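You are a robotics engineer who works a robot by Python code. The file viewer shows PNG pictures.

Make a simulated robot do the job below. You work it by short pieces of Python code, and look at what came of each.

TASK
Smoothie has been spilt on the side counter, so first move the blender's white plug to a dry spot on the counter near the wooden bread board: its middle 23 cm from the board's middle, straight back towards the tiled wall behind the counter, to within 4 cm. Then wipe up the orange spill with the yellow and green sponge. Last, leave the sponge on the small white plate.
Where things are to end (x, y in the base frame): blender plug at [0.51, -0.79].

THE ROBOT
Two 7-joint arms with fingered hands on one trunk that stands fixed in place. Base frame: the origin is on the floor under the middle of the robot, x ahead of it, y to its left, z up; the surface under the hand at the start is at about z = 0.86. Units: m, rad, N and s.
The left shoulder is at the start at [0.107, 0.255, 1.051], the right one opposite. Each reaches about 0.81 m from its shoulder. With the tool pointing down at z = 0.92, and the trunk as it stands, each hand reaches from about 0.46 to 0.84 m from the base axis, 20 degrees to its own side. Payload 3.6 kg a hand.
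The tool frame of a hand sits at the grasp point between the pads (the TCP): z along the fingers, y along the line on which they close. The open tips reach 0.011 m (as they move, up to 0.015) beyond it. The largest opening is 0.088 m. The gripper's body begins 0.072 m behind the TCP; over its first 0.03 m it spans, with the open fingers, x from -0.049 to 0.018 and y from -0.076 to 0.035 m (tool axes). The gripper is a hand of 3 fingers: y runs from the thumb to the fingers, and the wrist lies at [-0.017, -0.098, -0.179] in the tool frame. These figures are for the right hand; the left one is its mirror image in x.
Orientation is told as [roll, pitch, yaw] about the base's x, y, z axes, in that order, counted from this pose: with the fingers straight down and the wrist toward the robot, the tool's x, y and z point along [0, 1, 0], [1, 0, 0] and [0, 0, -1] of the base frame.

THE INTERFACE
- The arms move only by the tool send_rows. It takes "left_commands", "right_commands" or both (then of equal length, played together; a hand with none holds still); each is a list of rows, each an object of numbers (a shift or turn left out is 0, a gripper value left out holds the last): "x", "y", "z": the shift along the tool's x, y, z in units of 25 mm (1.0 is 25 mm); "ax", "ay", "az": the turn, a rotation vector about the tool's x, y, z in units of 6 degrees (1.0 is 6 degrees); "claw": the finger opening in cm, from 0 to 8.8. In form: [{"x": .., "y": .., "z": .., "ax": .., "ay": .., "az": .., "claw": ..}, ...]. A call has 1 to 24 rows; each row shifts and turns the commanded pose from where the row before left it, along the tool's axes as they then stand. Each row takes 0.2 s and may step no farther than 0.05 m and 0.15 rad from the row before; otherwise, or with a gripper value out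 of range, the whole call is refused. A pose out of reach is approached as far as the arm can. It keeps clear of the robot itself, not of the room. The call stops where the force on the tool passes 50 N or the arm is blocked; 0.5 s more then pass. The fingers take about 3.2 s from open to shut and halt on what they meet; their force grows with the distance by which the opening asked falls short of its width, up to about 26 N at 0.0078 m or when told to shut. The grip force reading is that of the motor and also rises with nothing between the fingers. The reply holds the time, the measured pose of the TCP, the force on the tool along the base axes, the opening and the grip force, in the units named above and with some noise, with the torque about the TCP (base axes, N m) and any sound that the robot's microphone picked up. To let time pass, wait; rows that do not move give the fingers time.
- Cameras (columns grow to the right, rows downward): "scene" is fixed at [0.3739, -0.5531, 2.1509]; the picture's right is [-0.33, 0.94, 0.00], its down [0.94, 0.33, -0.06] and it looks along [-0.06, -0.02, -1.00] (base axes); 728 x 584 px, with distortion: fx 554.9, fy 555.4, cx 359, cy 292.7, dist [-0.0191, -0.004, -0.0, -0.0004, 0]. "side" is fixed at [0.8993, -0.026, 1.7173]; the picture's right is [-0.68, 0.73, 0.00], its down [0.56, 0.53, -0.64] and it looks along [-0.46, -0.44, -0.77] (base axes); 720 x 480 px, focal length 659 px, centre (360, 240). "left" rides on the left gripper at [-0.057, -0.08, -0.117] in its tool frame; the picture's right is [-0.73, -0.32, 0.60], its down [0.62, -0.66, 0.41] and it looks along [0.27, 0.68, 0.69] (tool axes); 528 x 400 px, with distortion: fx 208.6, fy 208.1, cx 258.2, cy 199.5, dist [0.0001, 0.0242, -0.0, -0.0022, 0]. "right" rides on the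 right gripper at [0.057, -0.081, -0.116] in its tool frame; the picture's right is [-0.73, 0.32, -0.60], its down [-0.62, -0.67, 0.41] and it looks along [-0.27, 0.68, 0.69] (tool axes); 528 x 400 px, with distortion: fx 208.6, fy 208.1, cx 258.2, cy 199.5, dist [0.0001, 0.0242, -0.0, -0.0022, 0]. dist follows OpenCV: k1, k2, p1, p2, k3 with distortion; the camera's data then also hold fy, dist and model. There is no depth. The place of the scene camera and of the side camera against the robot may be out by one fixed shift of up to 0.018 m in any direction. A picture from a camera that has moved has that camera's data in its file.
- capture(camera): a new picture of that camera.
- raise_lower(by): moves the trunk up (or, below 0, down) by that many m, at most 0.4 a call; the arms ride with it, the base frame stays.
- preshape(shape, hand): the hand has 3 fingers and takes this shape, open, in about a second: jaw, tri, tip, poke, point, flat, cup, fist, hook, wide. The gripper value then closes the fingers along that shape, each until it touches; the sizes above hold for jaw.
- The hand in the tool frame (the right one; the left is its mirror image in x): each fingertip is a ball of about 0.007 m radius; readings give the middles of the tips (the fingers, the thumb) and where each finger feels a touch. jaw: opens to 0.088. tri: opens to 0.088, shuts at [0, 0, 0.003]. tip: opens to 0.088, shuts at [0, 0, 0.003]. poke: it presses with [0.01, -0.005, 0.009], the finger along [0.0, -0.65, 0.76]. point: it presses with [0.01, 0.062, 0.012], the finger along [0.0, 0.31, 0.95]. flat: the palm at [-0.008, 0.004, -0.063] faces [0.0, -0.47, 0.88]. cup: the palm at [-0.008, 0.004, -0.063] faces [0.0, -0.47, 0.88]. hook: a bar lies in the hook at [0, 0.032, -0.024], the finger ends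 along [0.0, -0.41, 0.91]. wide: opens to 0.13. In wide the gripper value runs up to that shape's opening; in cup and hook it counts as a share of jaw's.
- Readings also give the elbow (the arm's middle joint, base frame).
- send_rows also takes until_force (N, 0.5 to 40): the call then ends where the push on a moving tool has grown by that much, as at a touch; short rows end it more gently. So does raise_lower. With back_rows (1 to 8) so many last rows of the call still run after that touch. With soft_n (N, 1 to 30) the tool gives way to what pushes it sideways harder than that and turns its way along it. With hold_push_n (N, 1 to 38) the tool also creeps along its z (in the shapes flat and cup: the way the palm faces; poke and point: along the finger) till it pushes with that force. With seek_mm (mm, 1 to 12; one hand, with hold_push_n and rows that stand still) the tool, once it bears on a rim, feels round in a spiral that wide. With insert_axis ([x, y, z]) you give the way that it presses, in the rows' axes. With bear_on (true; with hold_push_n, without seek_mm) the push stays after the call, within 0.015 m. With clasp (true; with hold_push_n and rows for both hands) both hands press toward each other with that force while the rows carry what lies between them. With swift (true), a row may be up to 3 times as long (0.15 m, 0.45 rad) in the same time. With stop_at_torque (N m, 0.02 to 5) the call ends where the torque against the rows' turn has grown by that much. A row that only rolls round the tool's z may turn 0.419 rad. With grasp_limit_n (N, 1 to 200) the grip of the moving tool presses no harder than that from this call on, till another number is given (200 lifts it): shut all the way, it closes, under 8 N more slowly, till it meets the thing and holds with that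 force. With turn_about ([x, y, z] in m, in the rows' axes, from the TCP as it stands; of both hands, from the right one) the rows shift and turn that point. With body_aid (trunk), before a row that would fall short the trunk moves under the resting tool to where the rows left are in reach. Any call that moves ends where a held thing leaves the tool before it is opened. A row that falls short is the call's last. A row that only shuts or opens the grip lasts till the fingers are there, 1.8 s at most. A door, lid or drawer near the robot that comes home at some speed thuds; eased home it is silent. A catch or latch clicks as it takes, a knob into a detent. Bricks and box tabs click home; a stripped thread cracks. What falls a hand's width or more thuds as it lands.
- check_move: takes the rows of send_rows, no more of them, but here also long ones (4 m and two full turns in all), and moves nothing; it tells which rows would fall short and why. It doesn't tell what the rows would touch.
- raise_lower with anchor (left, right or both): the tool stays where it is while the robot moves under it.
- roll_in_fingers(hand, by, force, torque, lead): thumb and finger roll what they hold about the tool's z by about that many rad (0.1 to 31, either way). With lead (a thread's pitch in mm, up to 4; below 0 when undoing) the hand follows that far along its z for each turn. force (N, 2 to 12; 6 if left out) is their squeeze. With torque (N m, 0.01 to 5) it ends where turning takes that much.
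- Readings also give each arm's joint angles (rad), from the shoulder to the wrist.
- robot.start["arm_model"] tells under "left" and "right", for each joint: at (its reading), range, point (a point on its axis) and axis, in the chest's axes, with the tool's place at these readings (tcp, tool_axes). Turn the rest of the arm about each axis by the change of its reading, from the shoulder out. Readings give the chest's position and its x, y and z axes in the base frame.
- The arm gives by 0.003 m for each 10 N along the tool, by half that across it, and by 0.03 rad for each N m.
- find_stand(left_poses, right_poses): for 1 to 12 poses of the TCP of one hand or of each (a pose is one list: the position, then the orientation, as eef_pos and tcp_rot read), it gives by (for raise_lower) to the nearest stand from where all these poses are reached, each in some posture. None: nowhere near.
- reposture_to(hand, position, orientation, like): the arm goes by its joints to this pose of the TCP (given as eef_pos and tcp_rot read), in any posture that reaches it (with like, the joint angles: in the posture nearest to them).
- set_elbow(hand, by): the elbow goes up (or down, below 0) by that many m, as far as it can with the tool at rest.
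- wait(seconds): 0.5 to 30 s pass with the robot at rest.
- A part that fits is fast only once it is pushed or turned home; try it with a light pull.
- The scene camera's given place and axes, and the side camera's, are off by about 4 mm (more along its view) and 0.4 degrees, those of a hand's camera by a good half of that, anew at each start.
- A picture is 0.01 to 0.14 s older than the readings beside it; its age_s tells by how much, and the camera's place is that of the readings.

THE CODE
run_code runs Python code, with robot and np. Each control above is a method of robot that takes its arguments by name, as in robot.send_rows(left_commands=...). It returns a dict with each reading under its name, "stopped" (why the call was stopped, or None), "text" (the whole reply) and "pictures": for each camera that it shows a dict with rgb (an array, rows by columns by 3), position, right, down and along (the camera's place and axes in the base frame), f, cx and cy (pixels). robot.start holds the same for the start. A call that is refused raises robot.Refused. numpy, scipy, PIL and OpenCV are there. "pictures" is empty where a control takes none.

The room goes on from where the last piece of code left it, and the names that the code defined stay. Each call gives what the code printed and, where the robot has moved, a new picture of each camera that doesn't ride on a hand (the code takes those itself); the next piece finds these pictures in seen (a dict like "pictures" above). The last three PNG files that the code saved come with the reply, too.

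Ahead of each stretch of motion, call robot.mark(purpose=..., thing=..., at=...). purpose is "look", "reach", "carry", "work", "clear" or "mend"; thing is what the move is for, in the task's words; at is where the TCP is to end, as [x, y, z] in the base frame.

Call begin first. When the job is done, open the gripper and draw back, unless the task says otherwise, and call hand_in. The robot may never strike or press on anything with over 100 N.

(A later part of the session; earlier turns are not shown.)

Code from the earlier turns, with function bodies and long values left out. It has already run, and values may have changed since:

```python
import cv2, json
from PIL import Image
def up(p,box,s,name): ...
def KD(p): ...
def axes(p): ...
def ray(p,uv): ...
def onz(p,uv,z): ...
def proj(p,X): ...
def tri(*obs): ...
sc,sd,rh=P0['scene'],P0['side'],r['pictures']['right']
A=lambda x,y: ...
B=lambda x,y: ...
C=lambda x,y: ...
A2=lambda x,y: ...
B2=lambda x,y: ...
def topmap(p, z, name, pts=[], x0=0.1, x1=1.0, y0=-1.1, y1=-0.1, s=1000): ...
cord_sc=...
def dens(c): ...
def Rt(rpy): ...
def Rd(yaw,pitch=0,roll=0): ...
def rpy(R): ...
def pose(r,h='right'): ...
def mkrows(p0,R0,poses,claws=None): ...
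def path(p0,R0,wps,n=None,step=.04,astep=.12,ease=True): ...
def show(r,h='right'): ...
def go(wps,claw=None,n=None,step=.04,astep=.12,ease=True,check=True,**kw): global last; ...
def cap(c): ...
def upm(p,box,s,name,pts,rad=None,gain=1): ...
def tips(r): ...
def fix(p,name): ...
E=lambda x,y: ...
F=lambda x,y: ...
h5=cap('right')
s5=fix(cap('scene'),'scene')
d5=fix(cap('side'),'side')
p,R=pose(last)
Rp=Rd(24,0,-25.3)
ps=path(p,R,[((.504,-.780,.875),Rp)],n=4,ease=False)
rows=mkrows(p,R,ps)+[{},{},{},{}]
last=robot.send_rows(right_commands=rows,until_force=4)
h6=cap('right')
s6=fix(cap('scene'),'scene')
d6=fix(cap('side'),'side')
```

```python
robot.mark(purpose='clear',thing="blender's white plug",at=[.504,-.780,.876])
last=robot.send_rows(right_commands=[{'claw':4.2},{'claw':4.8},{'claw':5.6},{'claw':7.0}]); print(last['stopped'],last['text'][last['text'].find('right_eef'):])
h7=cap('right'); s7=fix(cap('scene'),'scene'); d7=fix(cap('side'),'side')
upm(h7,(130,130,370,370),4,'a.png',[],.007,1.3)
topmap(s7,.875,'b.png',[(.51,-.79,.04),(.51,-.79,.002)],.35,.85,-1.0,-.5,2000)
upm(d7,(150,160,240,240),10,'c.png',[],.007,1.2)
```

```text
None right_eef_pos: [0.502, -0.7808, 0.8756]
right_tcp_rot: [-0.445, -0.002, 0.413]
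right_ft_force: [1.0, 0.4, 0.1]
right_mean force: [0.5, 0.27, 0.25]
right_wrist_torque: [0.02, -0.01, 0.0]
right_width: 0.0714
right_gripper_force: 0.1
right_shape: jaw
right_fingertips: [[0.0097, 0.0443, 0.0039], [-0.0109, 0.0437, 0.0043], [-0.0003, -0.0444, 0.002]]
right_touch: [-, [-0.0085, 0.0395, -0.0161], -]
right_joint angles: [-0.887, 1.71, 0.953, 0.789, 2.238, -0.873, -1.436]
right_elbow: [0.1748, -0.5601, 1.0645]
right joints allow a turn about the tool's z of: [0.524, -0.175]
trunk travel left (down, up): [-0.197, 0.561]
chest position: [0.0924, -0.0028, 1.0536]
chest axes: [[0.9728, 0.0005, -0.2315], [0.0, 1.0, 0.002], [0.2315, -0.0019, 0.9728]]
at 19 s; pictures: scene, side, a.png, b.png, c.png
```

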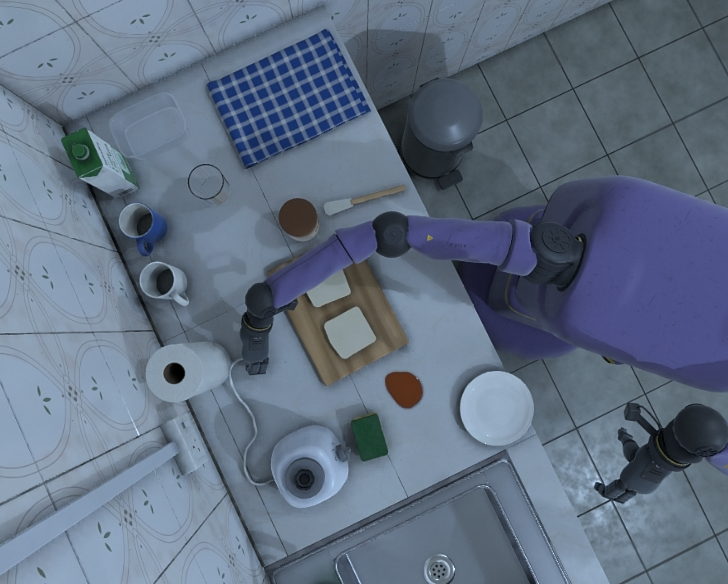

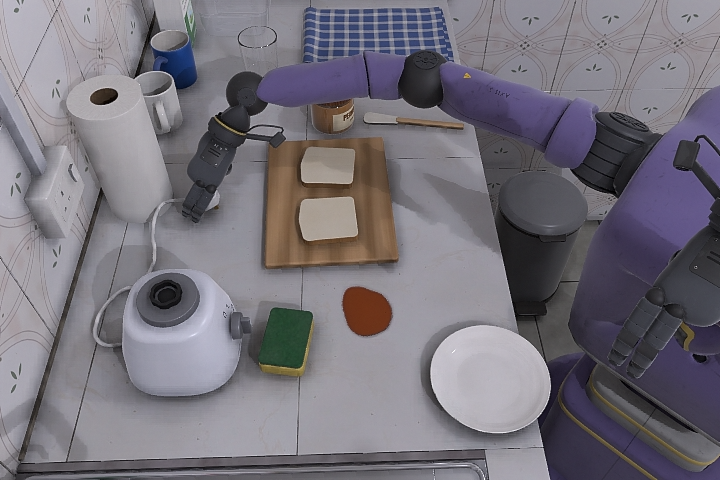

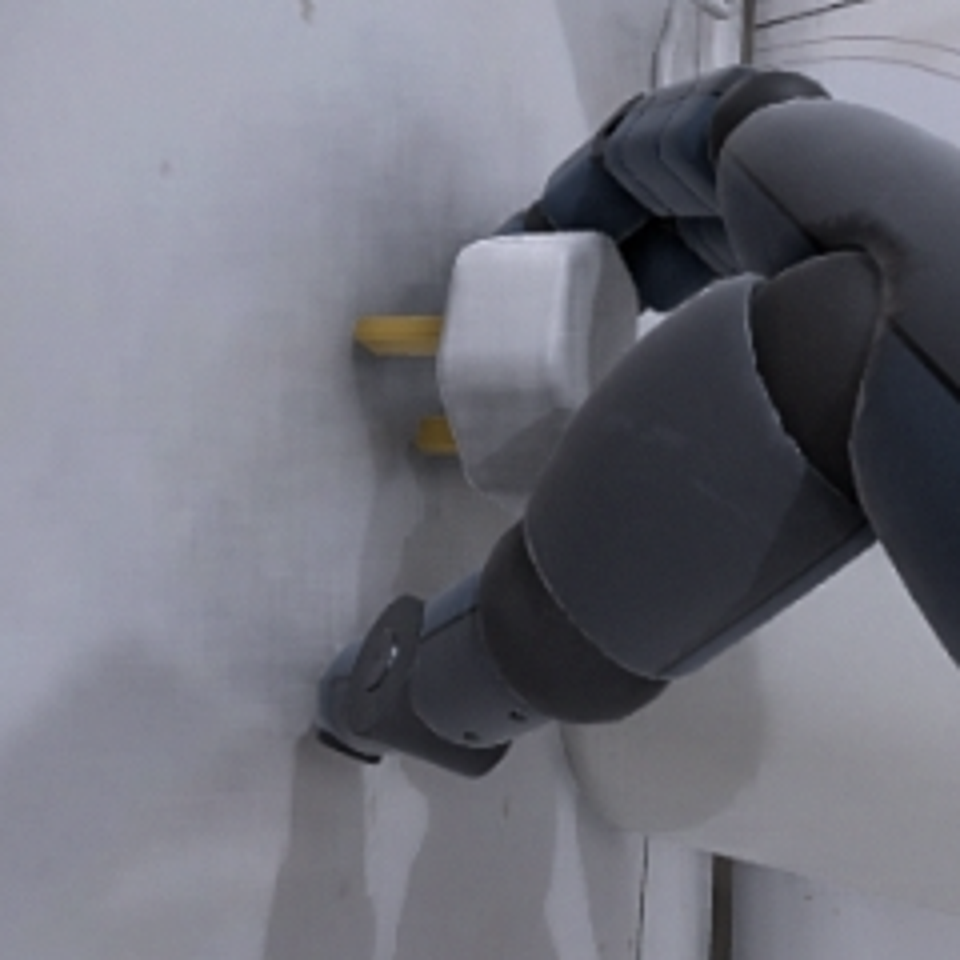

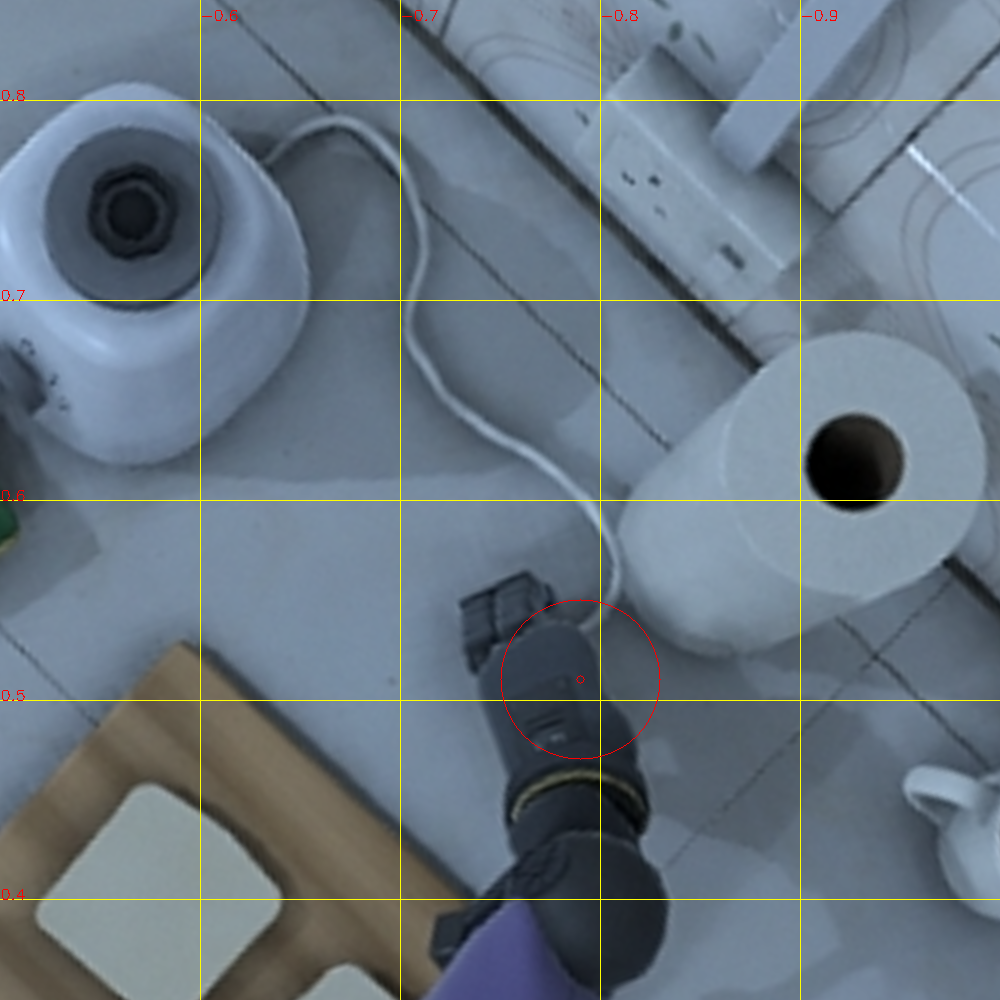

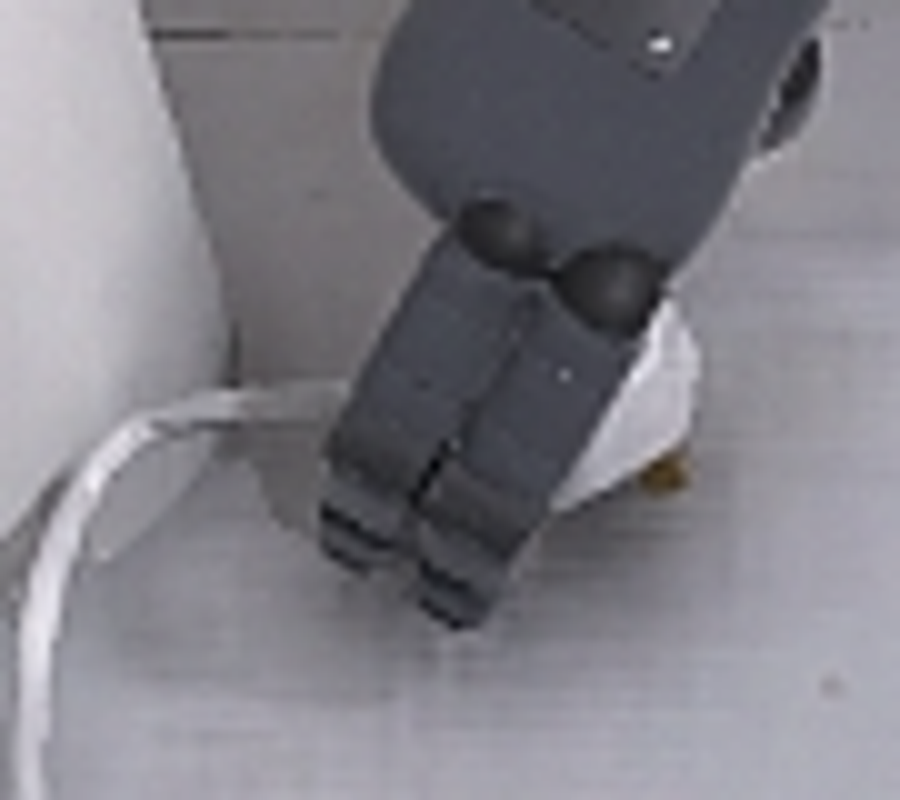

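```python
from scipy.optimize import minimize
from scipy.interpolate import splprep, splev
scf=fix(sc,'scene')
X0=np.array([onz(scf,q,.872)[:2] for q in cord_sc])[::-1]
M=lambda u,v:(.85-v/2000,-.5-u/2000)
X1=np.array([M(*q) for q in [(268,163),(290,138),(315,124),(340,121),(365,130),(393,158),(415,200),(424,245),(415,295),(410,335),(425,365),(447,398),(485,430),(530,456),(570,488),(600,525),(616,565),(612,600),(598,620),(585,627)]])
def resamp(X,n):
    tck,_=splprep(X.T,s=1e-5); Y=np.array(splev(np.linspace(0,1,1000),tck)).T
    s=np.r_[0,np.cumsum(np.linalg.norm(np.diff(Y,axis=0),axis=1))]
    return np.c_[np.interp(np.linspace(0,s[-1],n),s,Y[:,0]),np.interp(np.linspace(0,s[-1],n),s,Y[:,1])],s[-1]
Y0,L0=resamp(X0,21); Y1,L1=resamp(X1,21); print(L0,L1)
ang=lambda Y:np.unwrap(np.arctan2(*np.diff(Y,axis=0).T[::-1]))
a0=ang(Y0); ds=L0/20
def shape(d):
    a=a0+np.cumsum(d); Y=np.vstack([Y0[0],Y0[0]+np.cumsum(ds*np.c_[np.cos(a),np.sin(a)],0)])
    ap=np.radians(55)+d.sum()
    return Y,Y[-1]+.02*np.array([np.cos(ap),np.sin(ap)])
def solve(t):
    o=minimize(lambda d:.5*(d@d)/ds,np.zeros(20),constraints={'type':'eq','fun':lambda d:(shape(d)[1]-t)*100},method='SLSQP',options={'maxiter':500,'ftol':1e-10}); return o
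im=np.array(Image.open('b.png'))
for t in [(.5,-.775),(.513,-.768),(.525,-.755),(.54,-.735)]:
    t=np.array(t);o=solve(t);Fx=-(solve(t+[.001,0]).fun-o.fun)/.001;Fy=-(solve(t+[0,.001]).fun-o.fun)/.001
    print(t,'F/EI',round(Fx),round(Fy),'turn',np.degrees(o.x.sum()))
Y,_=shape(solve(np.array([.513,-.768])).x)
for YY,c in [(Y,(255,0,0)),(Y0,(0,255,0))]:
    for q in YY: cv2.circle(im,(int((-.5-q[1])*2000),int((.85-q[0])*2000)),3,c,-1)
Image.fromarray(im).save('a.png')
print(np.degrees(ang(Y1)-a0).round(0)); print(np.degrees(ang(Y)-a0).round(0))
G=lambda x,y:(150+(x+.5)/10-.5,160+(y+.5)/10-.5)
print('pin now',tri((h7,E(356,333)),(d7,G(678,482))),'before',tri((h6,E(333,328)),(d6,G(708,470))))
```

```text
0.3767408436512494 0.3654282825613132
[ 0.5   -0.775] F/EI 254 97 turn 92.53099116219549
[ 0.513 -0.768] F/EI 182 69 turn 82.35952959276288
[ 0.525 -0.755] F/EI 127 44 turn 69.76483276490889
[ 0.54  -0.735] F/EI 76 23 turn 52.0311884526942
[ -0.  -8. -10.  -1.   4.   8.  14.  20.  12.   7.   8.   9.  15.  24.
  37.  49.  59.  74.  97.  88.]
[ -7. -11. -11.  -7.  -2.   4.   9.  13.  14.  14.  14.  15.  18.  24.
  32.  41.  53.  64.  75.  82.]
pin now (array([ 0.495 , -0.7554,  0.8565]), [0.0008, 0.0008]) before (array([ 0.4901, -0.7525,  0.8578]), [0.001, 0.001])
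at 19 s; pictures: a.png
```

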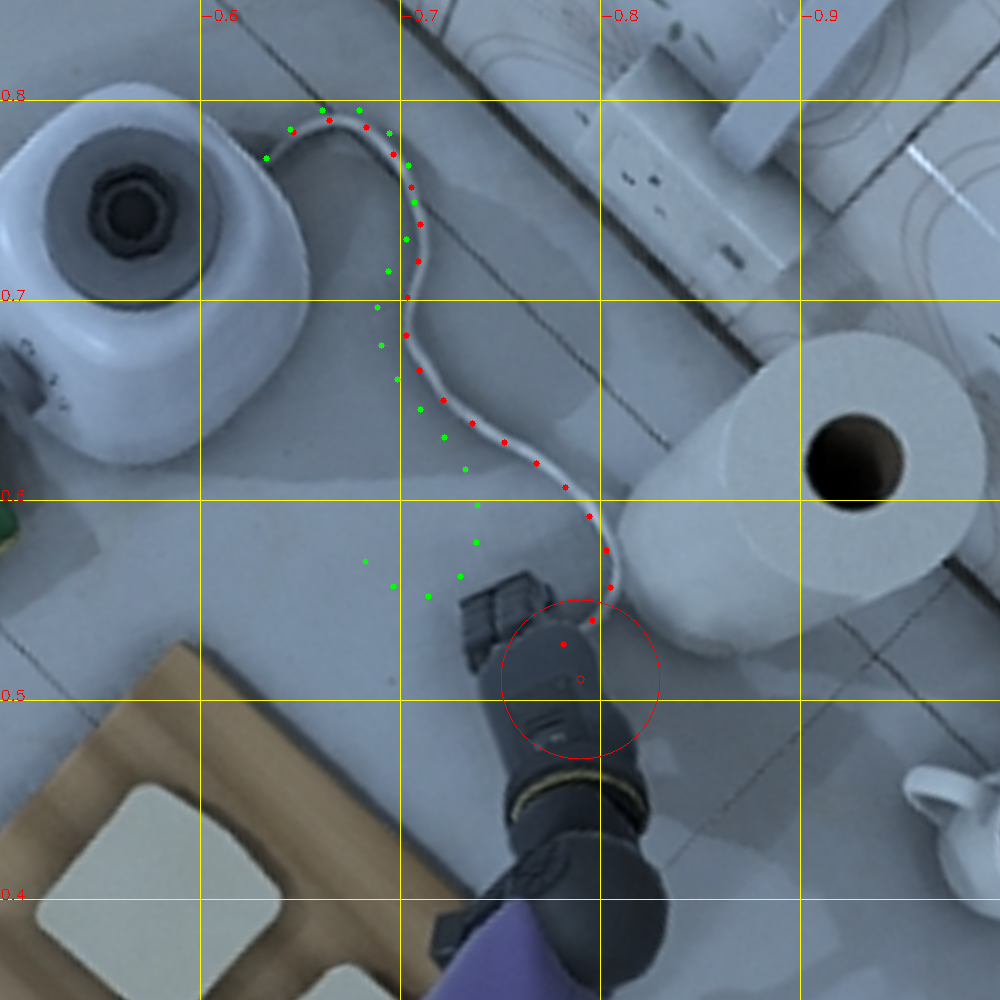

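```python
for i in range(3):
    last=robot.wait(seconds=4); print(last['time_s'],last['right_mean force'],last['left_mean force'],last.get('right_touch'))
h8=cap('right'); s8=fix(cap('scene'),'scene'); d8=fix(cap('side'),'side')
upm(h8,(130,130,370,370),4,'a.png',[],.007,1.3)
topmap(s8,.875,'b.png',[(.51,-.79,.04),(.51,-.79,.002)],.35,.85,-1.0,-.5,2000)
upm(d8,(150,160,240,240),10,'c.png',[],.007,1.2)
```

```text
22.8 [0.63, 0.18, 0.05] [-0.12, 0.12, -0.03] [None, [-0.0077, 0.0393, -0.0169], None]
26.8 [0.58, 0.14, -0.05] [0.04, 0.04, -0.05] [None, [-0.0084, 0.0391, -0.0167], None]
30.8 [0.59, 0.22, -0.05] [-0.04, 0.01, -0.03] [None, [-0.0076, 0.0381, -0.0157], None]
at 31 s; pictures: scene, side, a.png, b.png, c.png
```

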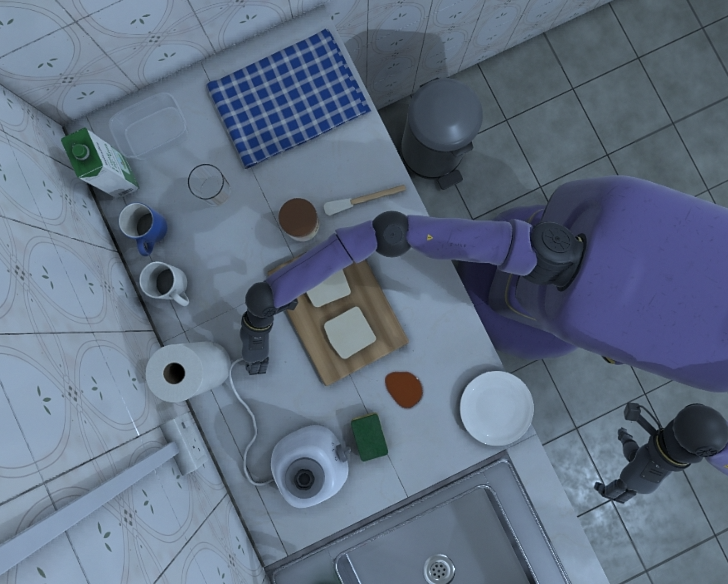

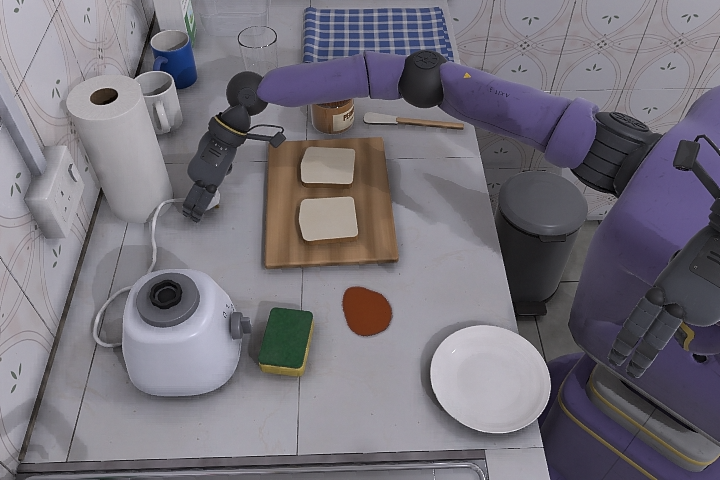

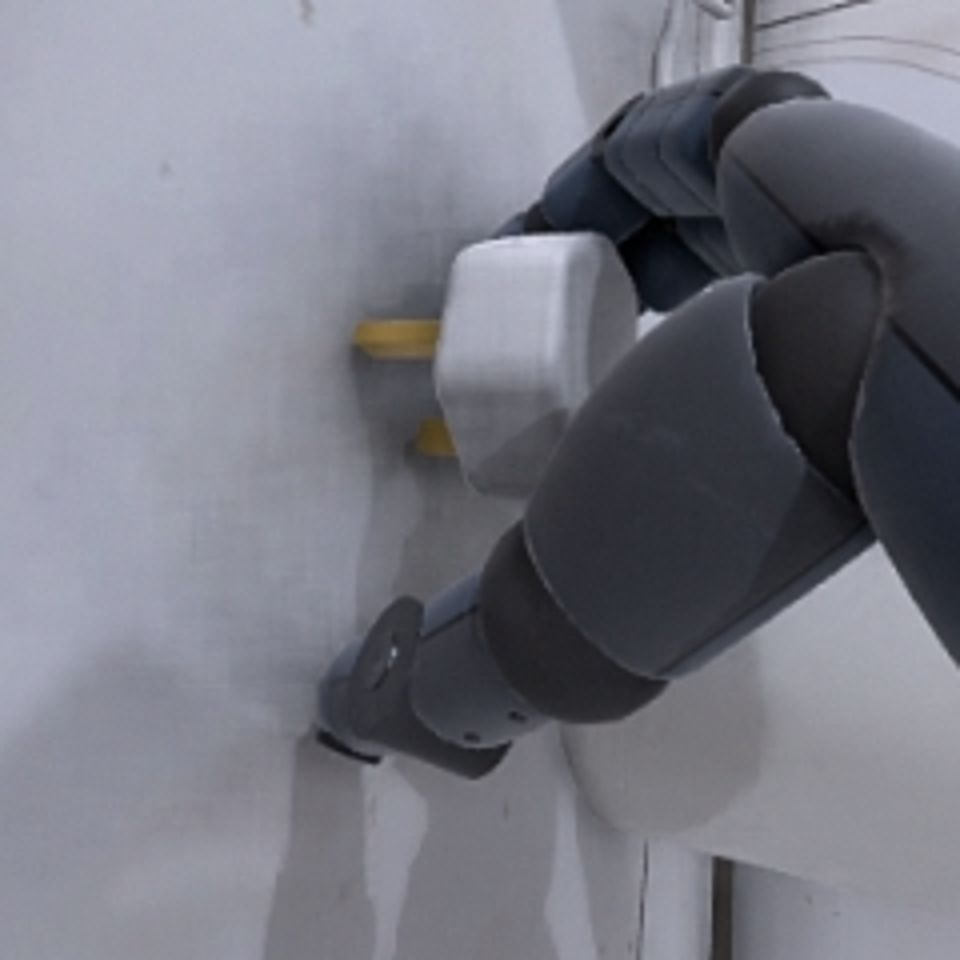

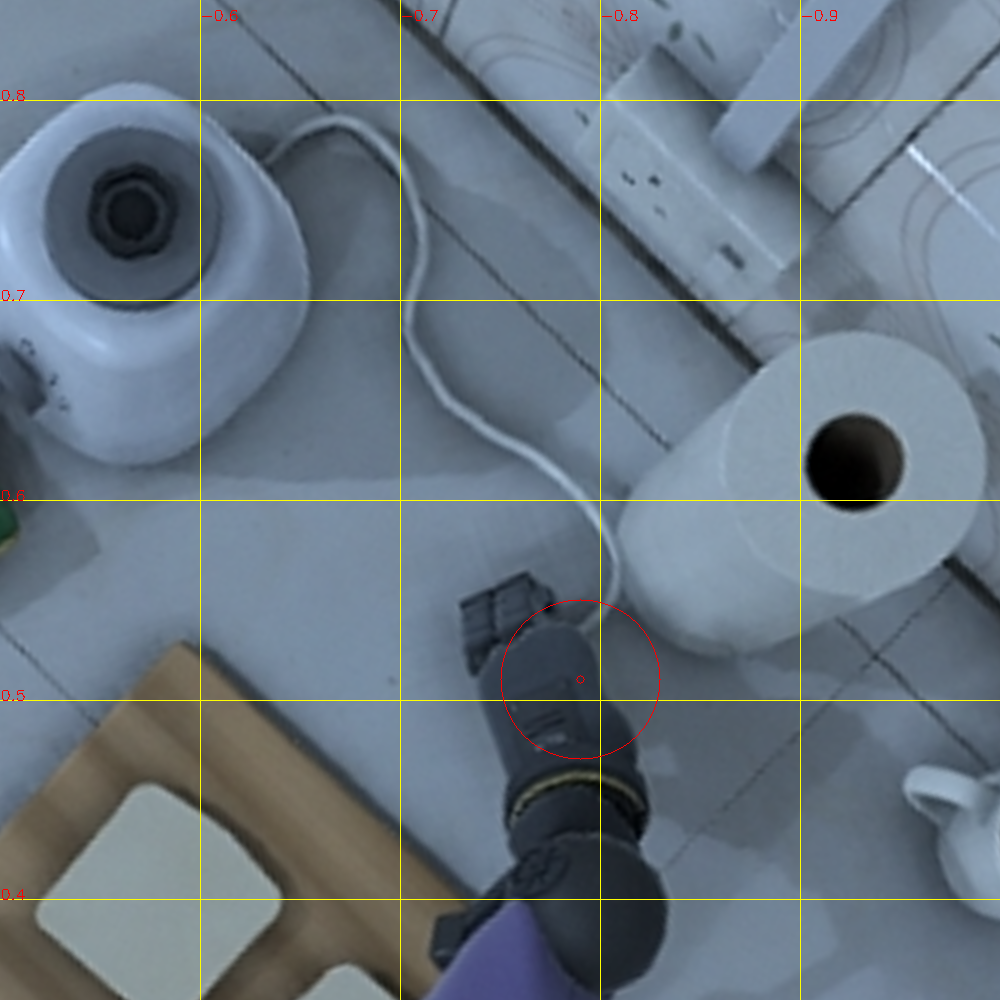

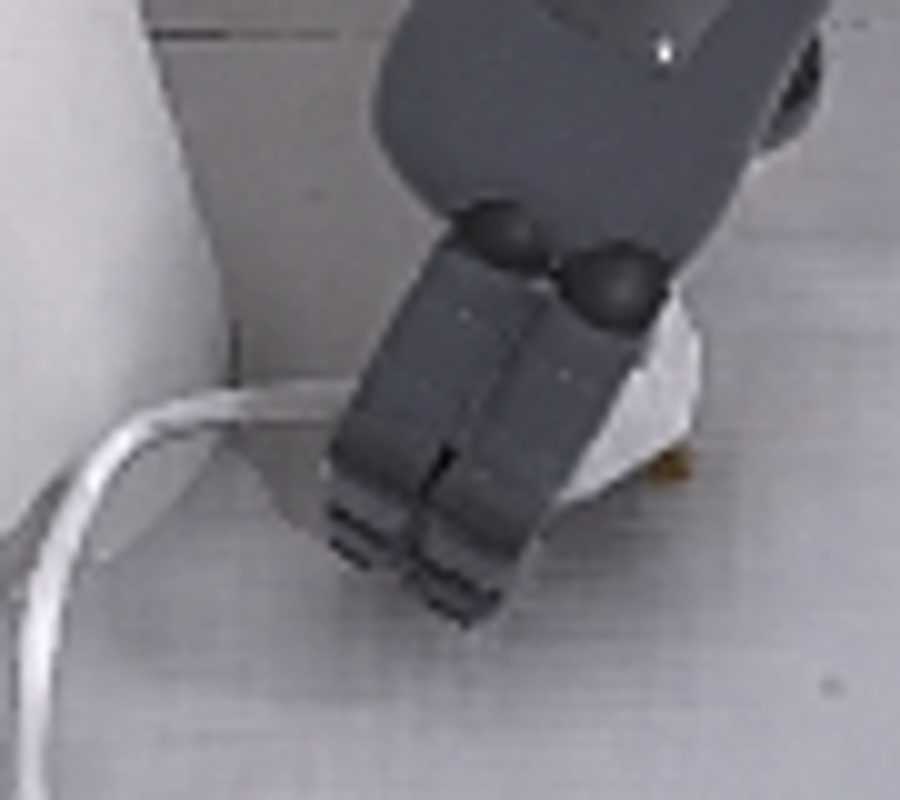

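```python
bc0=np.array([.707,-.565])
def shape2(d,sh=(0,0),rot=0):
    c,s=np.cos(rot),np.sin(rot); o=bc0+np.array(sh)+np.array([[c,-s],[s,c]])@(Y0[0]-bc0)
    a=a0+rot+np.cumsum(d); Y=np.vstack([o,o+np.cumsum(ds*np.c_[np.cos(a),np.sin(a)],0)])
    ap=np.radians(55)+rot+d.sum()
    return Y,Y[-1]+.02*np.array([np.cos(ap),np.sin(ap)])
def force(t,sh=(0,0),rot=0,turn=None,roll=(.577,-.866)):
    def sv(t,turn,x0):
        cons=[{'type':'eq','fun':lambda d:(shape2(d,sh,rot)[1]-t)*100}]
        if turn is not None: cons.append({'type':'eq','fun':lambda d:d.sum()+rot-turn})
        if roll is not None: cons.append({'type':'ineq','fun':lambda d:(np.linalg.norm(shape2(d,sh,rot)[0]-roll,axis=1)-.058)*100})
        return minimize(lambda d:.5*(d@d)/ds,x0,constraints=cons,method='SLSQP',options={'maxiter':500,'ftol':1e-11})
    t=np.array(t,float);x0=solve(np.array([.513,-.768])).x;o=sv(t,turn,x0);e=.0003
    Fv=[-(sv(t+dd,turn,o.x).fun-o.fun)/e for dd in ([e,0],[0,e])]
    T=None if turn is None else -(sv(t,turn+.005,o.x).fun-o.fun)/.005
    return np.round(Fv),T,round(np.degrees(o.x.sum()+rot)),shape2(o.x,sh,rot)[0]
print('first stop',force((.515,-.743),turn=np.radians(48),roll=(.576,-.855))[:3])
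for tt in [62,68,74]: print('A',tt,force((.499,-.771),turn=np.radians(tt))[:3])
print('C',force((.512,-.768))[:3])
for t in [(.53,-.77),(.54,-.772)]:
  for sh,rot in [((0,0),0),((-.03,-.02),0),((-.02,-.03),0),((-.036,0),0),((0,0),-20),((0,0),20),((-.03,-.02),-15),((-.03,-.02),15)]:
    print(t,sh,rot,force(t,sh,np.radians(rot))[:3])
topmap(s5,.875,'b.png',[],.35,.85,-1.0,-.5,2000)
im=np.array(Image.open('b.png'))
for q in force((.499,-.771),turn=np.radians(68))[3]: cv2.circle(im,(int((-.5-q[1])*2000),int((.85-q[0])*2000)),3,(255,0,0),-1)
Image.fromarray(im).save('b.png')
```

```text
first stop (array([413., 206.]), np.float64(22.38279232073417), 48)
A 62 (array([676., 398.]), np.float64(37.61138547853662), 62)
A 68 (array([559., 316.]), np.float64(28.30155221099382), 68)
A 74 (array([460., 246.]), np.float64(19.78197325668667), 74)
C (array([187.,  70.]), None, 83)
(0.53, -0.77) (0, 0) 0 (array([ 54., 165.]), None, 81)
(0.53, -0.77) (-0.03, -0.02) 0 (array([-386., 1893.]), None, 35)
(0.53, -0.77) (-0.02, -0.03) 0 (array([-756., 1998.]), None, 35)
(0.53, -0.77) (-0.036, 0) 0 (array([-127.,  276.]), None, 80)
(0.53, -0.77) (0, 0) -20 (array([-715., 1752.]), None, 34)
(0.53, -0.77) (0, 0) 20 (array([320., 144.]), None, 103)
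(0.53, -0.77) (-0.03, -0.02) -15 (array([-23., 360.]), None, -12)
(0.53, -0.77) (-0.03, -0.02) 15 (array([ 25., 201.]), None, 81)
(0.54, -0.772) (0, 0) 0 (array([ 30., 180.]), None, 83)
(0.54, -0.772) (-0.03, -0.02) 0 (array([103., 722.]), None, -14)
(0.54, -0.772) (-0.02, -0.03) 0 (array([127., 779.]), None, -14)
(0.54, -0.772) (-0.036, 0) 0 (array([-79., 196.]), None, 82)
(0.54, -0.772) (0, 0) -20 (array([ 68., 644.]), None, -14)
(0.54, -0.772) (0, 0) 20 (array([266., 125.]), None, 99)
(0.54, -0.772) (-0.03, -0.02) -15 (array([ 16., 330.]), None, -27)
(0.54, -0.772) (-0.03, -0.02) 15 (array([ 16., 201.]), None, 83)
at 31 s; pictures: b.png
```

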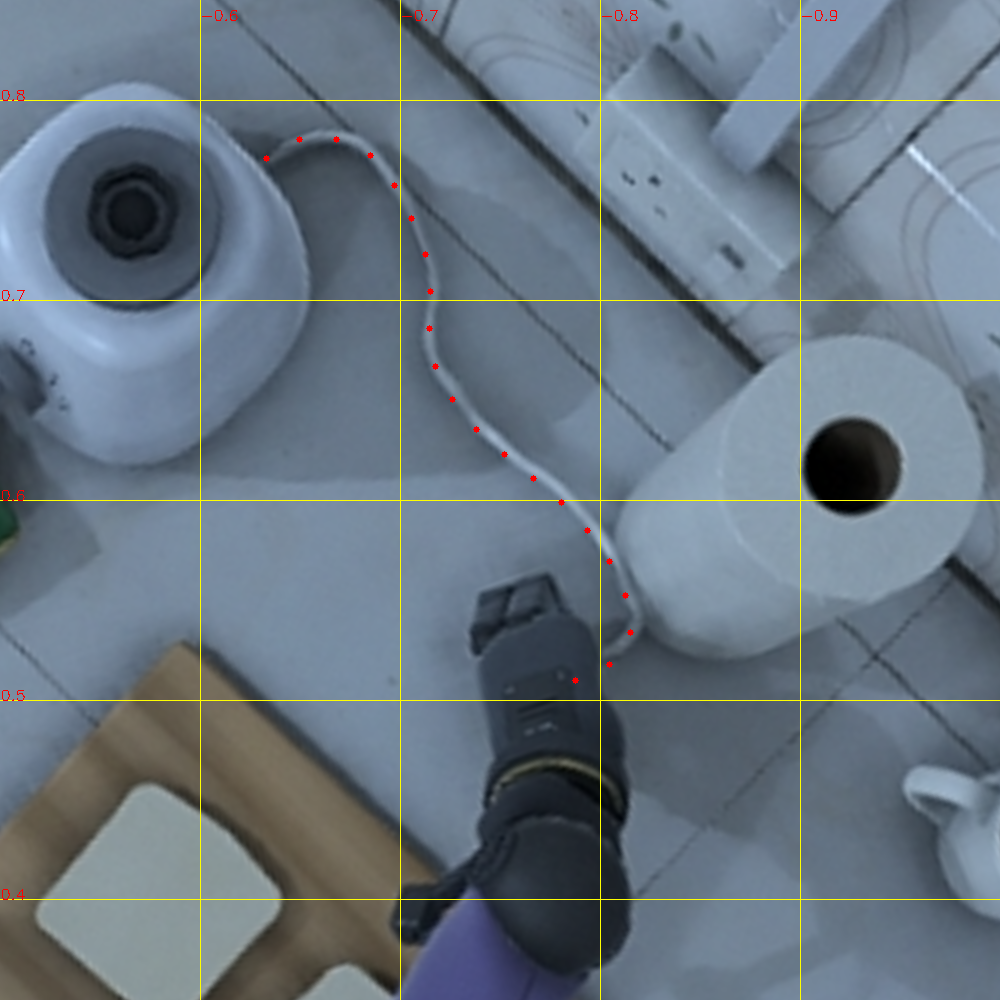

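```python
p,R=pose(last)
tg=np.array([.516,-.777,.8765])
robot.mark(purpose='clear',thing="blender's white plug",at=list(tg))
go([(tg,Rd(19,0,-25.4))],claw=[7.5,8,8.4,8.8,8.8,8.8],n=6,ease=False)
print(last.get('right_touch'))
last=robot.wait(seconds=2); print(last['time_s'],last['right_mean force'],last.get('right_touch'))
h9=cap('right'); s9=fix(cap('scene'),'scene'); d9=fix(cap('side'),'side')
upm(h9,(130,130,370,370),4,'a.png',[],.007,1.3)
topmap(s9,.875,'b.png',[(.51,-.79,.04),(.51,-.79,.002)],.35,.85,-1.0,-.5,2000)
upm(d9,(150,160,240,240),10,'c.png',[],.007,1.2)
```

```text
t 32.3 stop None pos [0.5161, -0.7769, 0.8763] rot [-25.2   0.1  19.5] F [0.6, -1.0, -0.6] T [0.01, -0.02, 0.0] w 0.0828 g 0.2
None
34.4 [0.27, 0.11, -0.03] None
at 34 s; pictures: scene, side, a.png, b.png, c.png
```

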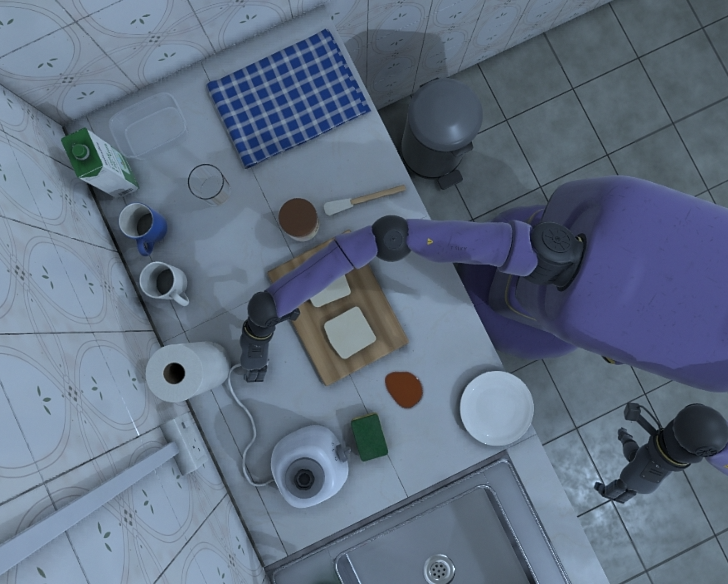

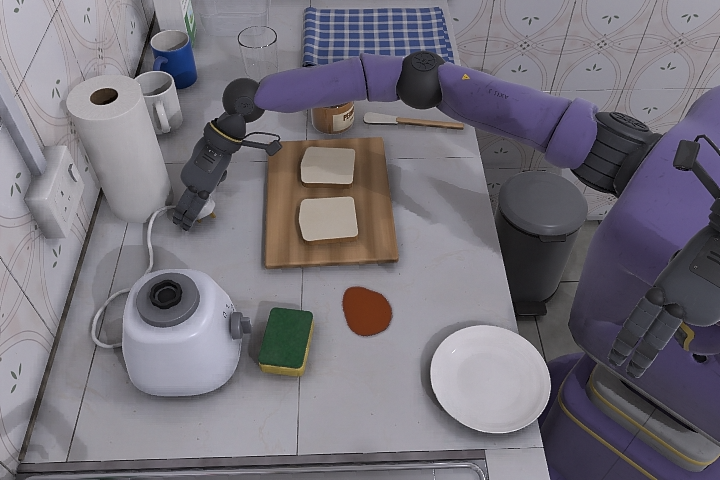

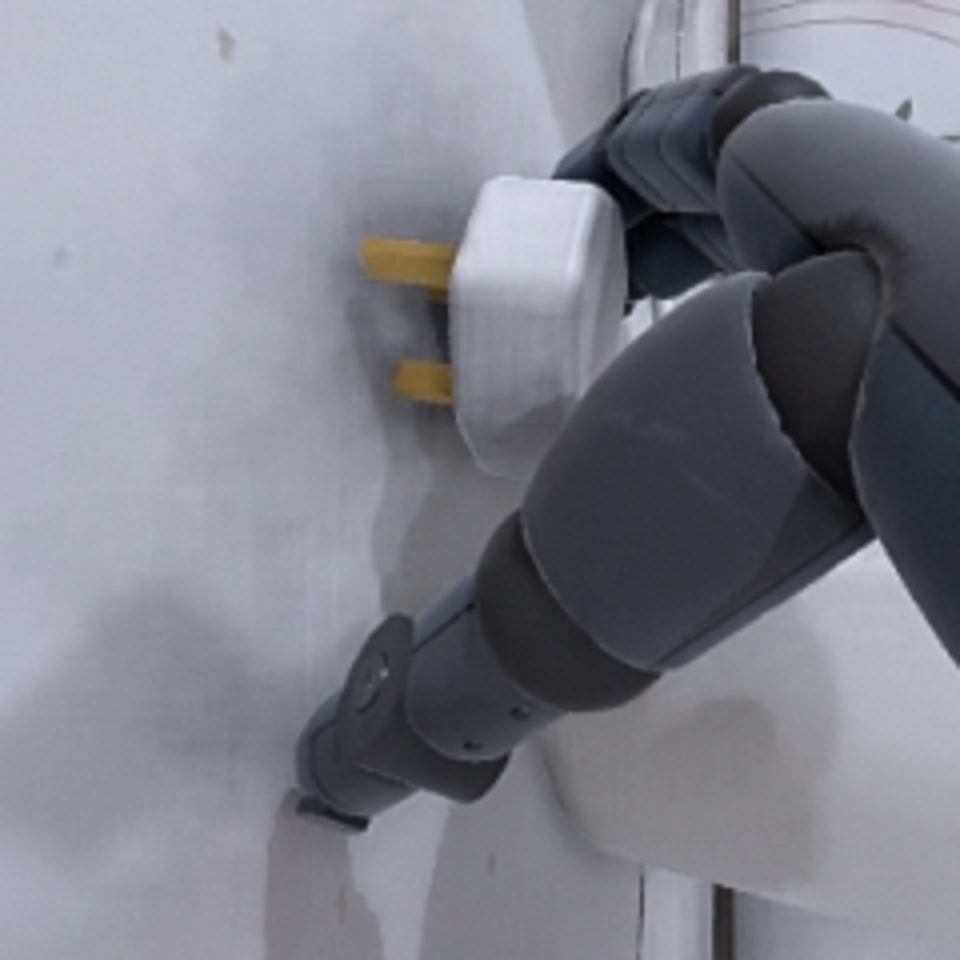

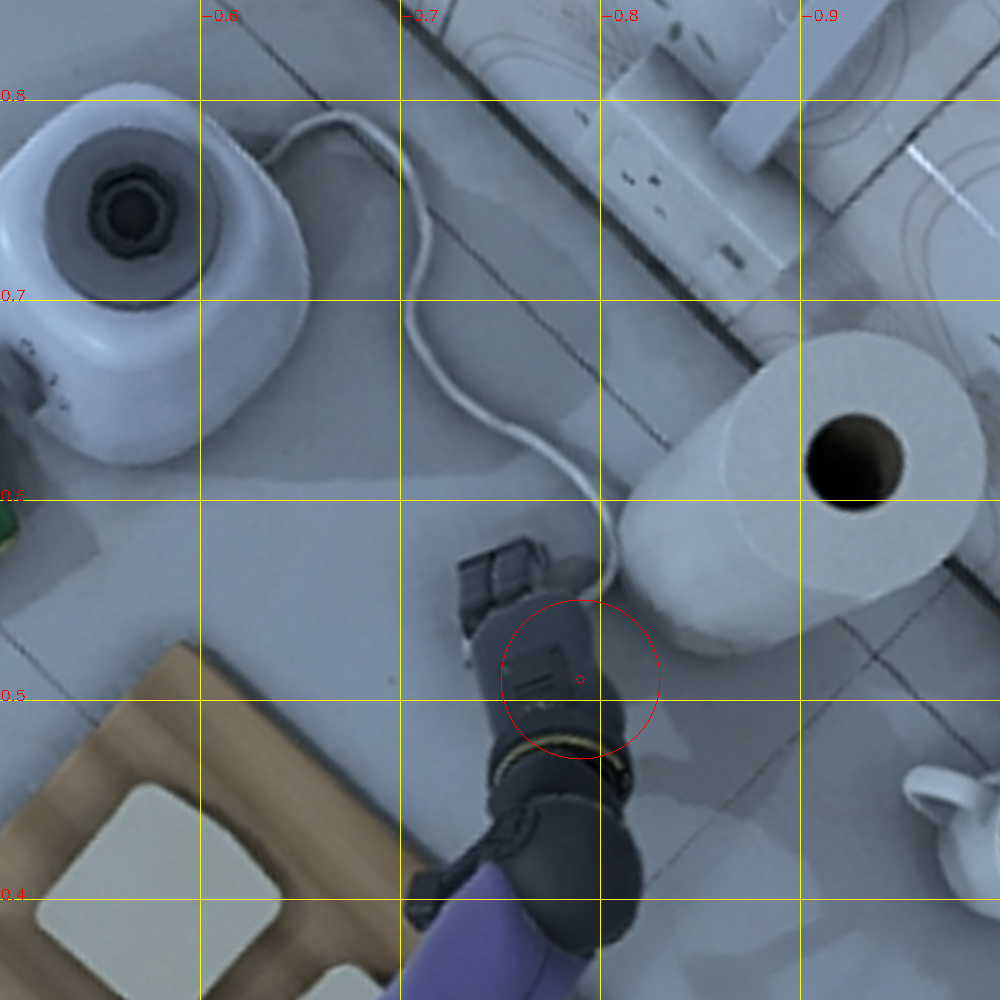

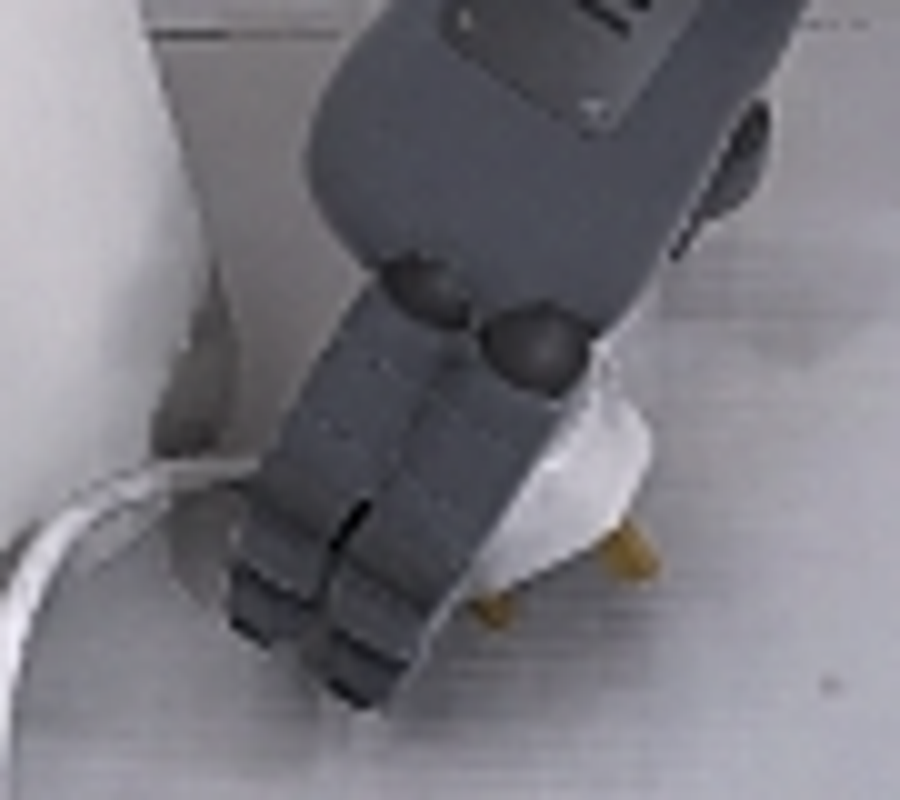

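```python
print('pin now',tri((h9,E(362,252)),(d9,G(652,572))))
def f2(t,sh,rot):
    def sv(t,x0):
        return minimize(lambda d:.5*(d@d)/ds,x0,jac=lambda d:d/ds,constraints=[{'type':'eq','fun':lambda d:(shape2(d,sh,rot)[1]-t)*100}],method='SLSQP',options={'maxiter':500,'ftol':1e-11})
    t=np.array(t,float);o=sv(t,np.zeros(20));e=.0003
    Fv=np.array([-(sv(t+dd,o.x).fun-o.fun)/e for dd in ([e,0],[0,e])]);Y=shape2(o.x,sh,rot)[0]
    return Fv,np.degrees(o.x.sum()+rot),np.linalg.norm(Y-[.578,-.867],axis=1).min()-.058,Y
for t in [(.53,-.757),(.54,-.735),(.55,-.725),(.56,-.71)]: print(t,f2(t,(0,0),0)[:3])
for t in [(.525,-.765),(.535,-.775)]:
  for a in [180,205,230,255]:
    sh=.04*np.array([np.cos(np.radians(a)),np.sin(np.radians(a))])
    print(t,a,' | '.join('%d: F%s turn%d gap%.3f'%((rot,)+(lambda q:(q[0].round(),q[1],q[2]))(f2(t,sh,np.radians(rot)))) for rot in [-22,-12,0,10]))
```

```text
pin now (array([ 0.5143, -0.7372,  0.8625]), [0.0007, 0.0007])
(0.53, -0.757) (array([114.3714,  42.5564]), np.float64(67.6950564891458), np.float64(0.00492659748849867))
(0.54, -0.735) (array([76.8756, 23.2818]), np.float64(52.031195532124855), np.float64(0.016231786987084322))
(0.55, -0.725) (array([52.5705, 15.6145]), np.float64(41.438531742977666), np.float64(0.02125180497732184))
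(0.56, -0.71) (array([31.2835,  8.7553]), np.float64(28.73110375241031), np.float64(0.03266535711514105))
(0.525, -0.765) 180 -22: F[-50.  11.] turn8 gap-0.011 | -12: F[-10.  15.] turn28 gap-0.015 | 0: F[40. 26.] turn50 gap-0.010 | 10: F[90. 44.] turn67 gap-0.002
(0.525, -0.765) 205 -22: F[-49.  12.] turn1 gap-0.010 | -12: F[-10.  14.] turn22 gap-0.014 | 0: F[39. 21.] turn44 gap-0.013 | 10: F[87. 34.] turn61 gap-0.007
(0.525, -0.765) 230 -22: F[-35.  15.] turn3 gap-0.011 | -12: F[ 4. 14.] turn23 gap-0.016 | 0: F[54. 19.] turn44 gap-0.014 | 10: F[104.  31.] turn61 gap-0.008
(0.525, -0.765) 255 -22: F[-13.  16.] turn12 gap-0.016 | -12: F[28. 15.] turn30 gap-0.017 | 0: F[84. 21.] turn51 gap-0.012 | 10: F[144.  35.] turn67 gap-0.004
(0.535, -0.775) 180 -22: F[-60.   6.] turn7 gap-0.024 | -12: F[-20.  13.] turn28 gap-0.027 | 0: F[28. 26.] turn50 gap-0.022 | 10: F[75. 44.] turn67 gap-0.011
(0.535, -0.775) 205 -22: F[-62.   8.] turn0 gap-0.022 | -12: F[-21.  12.] turn20 gap-0.027 | 0: F[26. 21.] turn43 gap-0.024 | 10: F[71. 35.] turn60 gap-0.017
(0.535, -0.775) 230 -22: F[-49.  12.] turn0 gap-0.023 | -12: F[-10.  13.] turn20 gap-0.027 | 0: F[39. 20.] turn43 gap-0.025 | 10: F[86. 32.] turn59 gap-0.018
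(0.535, -0.775) 255 -22: F[-27.  15.] turn8 gap-0.028 | -12: F[13. 15.] turn27 gap-0.030 | 0: F[66. 22.] turn49 gap-0.024 | 10: F[120.  36.] turn65 gap-0.015
at 34 s; pictures: none, as the robot has not moved
```

```python
robot.mark(purpose='clear',thing="blender's white plug",at=[.585,-.56,1.05])
p,R=pose(last)
ps=path(p,R,[((.535,-.757,.882),Rd(10,0,-25)),((.543,-.735,.925),Rd(3,-2,-24))],n=7,ease=False)
ps+=path(*ps[-1],[((.555,-.68,1.005),Rd(-12,-10,-16)),((.585,-.56,1.05),Rd(-40,-20,-5))],n=10)
rows=mkrows(p,R,ps); tx=robot.check_move(right_commands=rows)['text']; print(tx)
if tx.startswith('every'):
    last=robot.send_rows(right_commands=rows); show(last)
h10=cap('right'); s10=fix(cap('scene'),'scene'); d10=fix(cap('side'),'side')
upm(h10,(0,0,528,400),2,'a.png',[],.007,1.3)
topmap(s10,.885,'b.png',[(.51,-.79,.04),(.51,-.79,.002)],.35,.85,-.95,-.45,2000)
upm(d10,(140,170,230,250),10,'c.png',[],.007,1.2)
```

```text
every row is in reach
right fingertips at the last pose, as now bent (base frame): [[0.629, -0.583, 1.064], [0.616, -0.598, 1.066], [0.549, -0.528, 1.032]]
t 38.7 stop None pos [0.5856, -0.5598, 1.0506] rot [ -5.2 -20.4 -40.2] F [-0.6, -0.3, 0.3] T [0.01, 0.02, 0.01] w 0.0828 g 0.0
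at 39 s; pictures: scene, side, a.png, b.png, c.png
```

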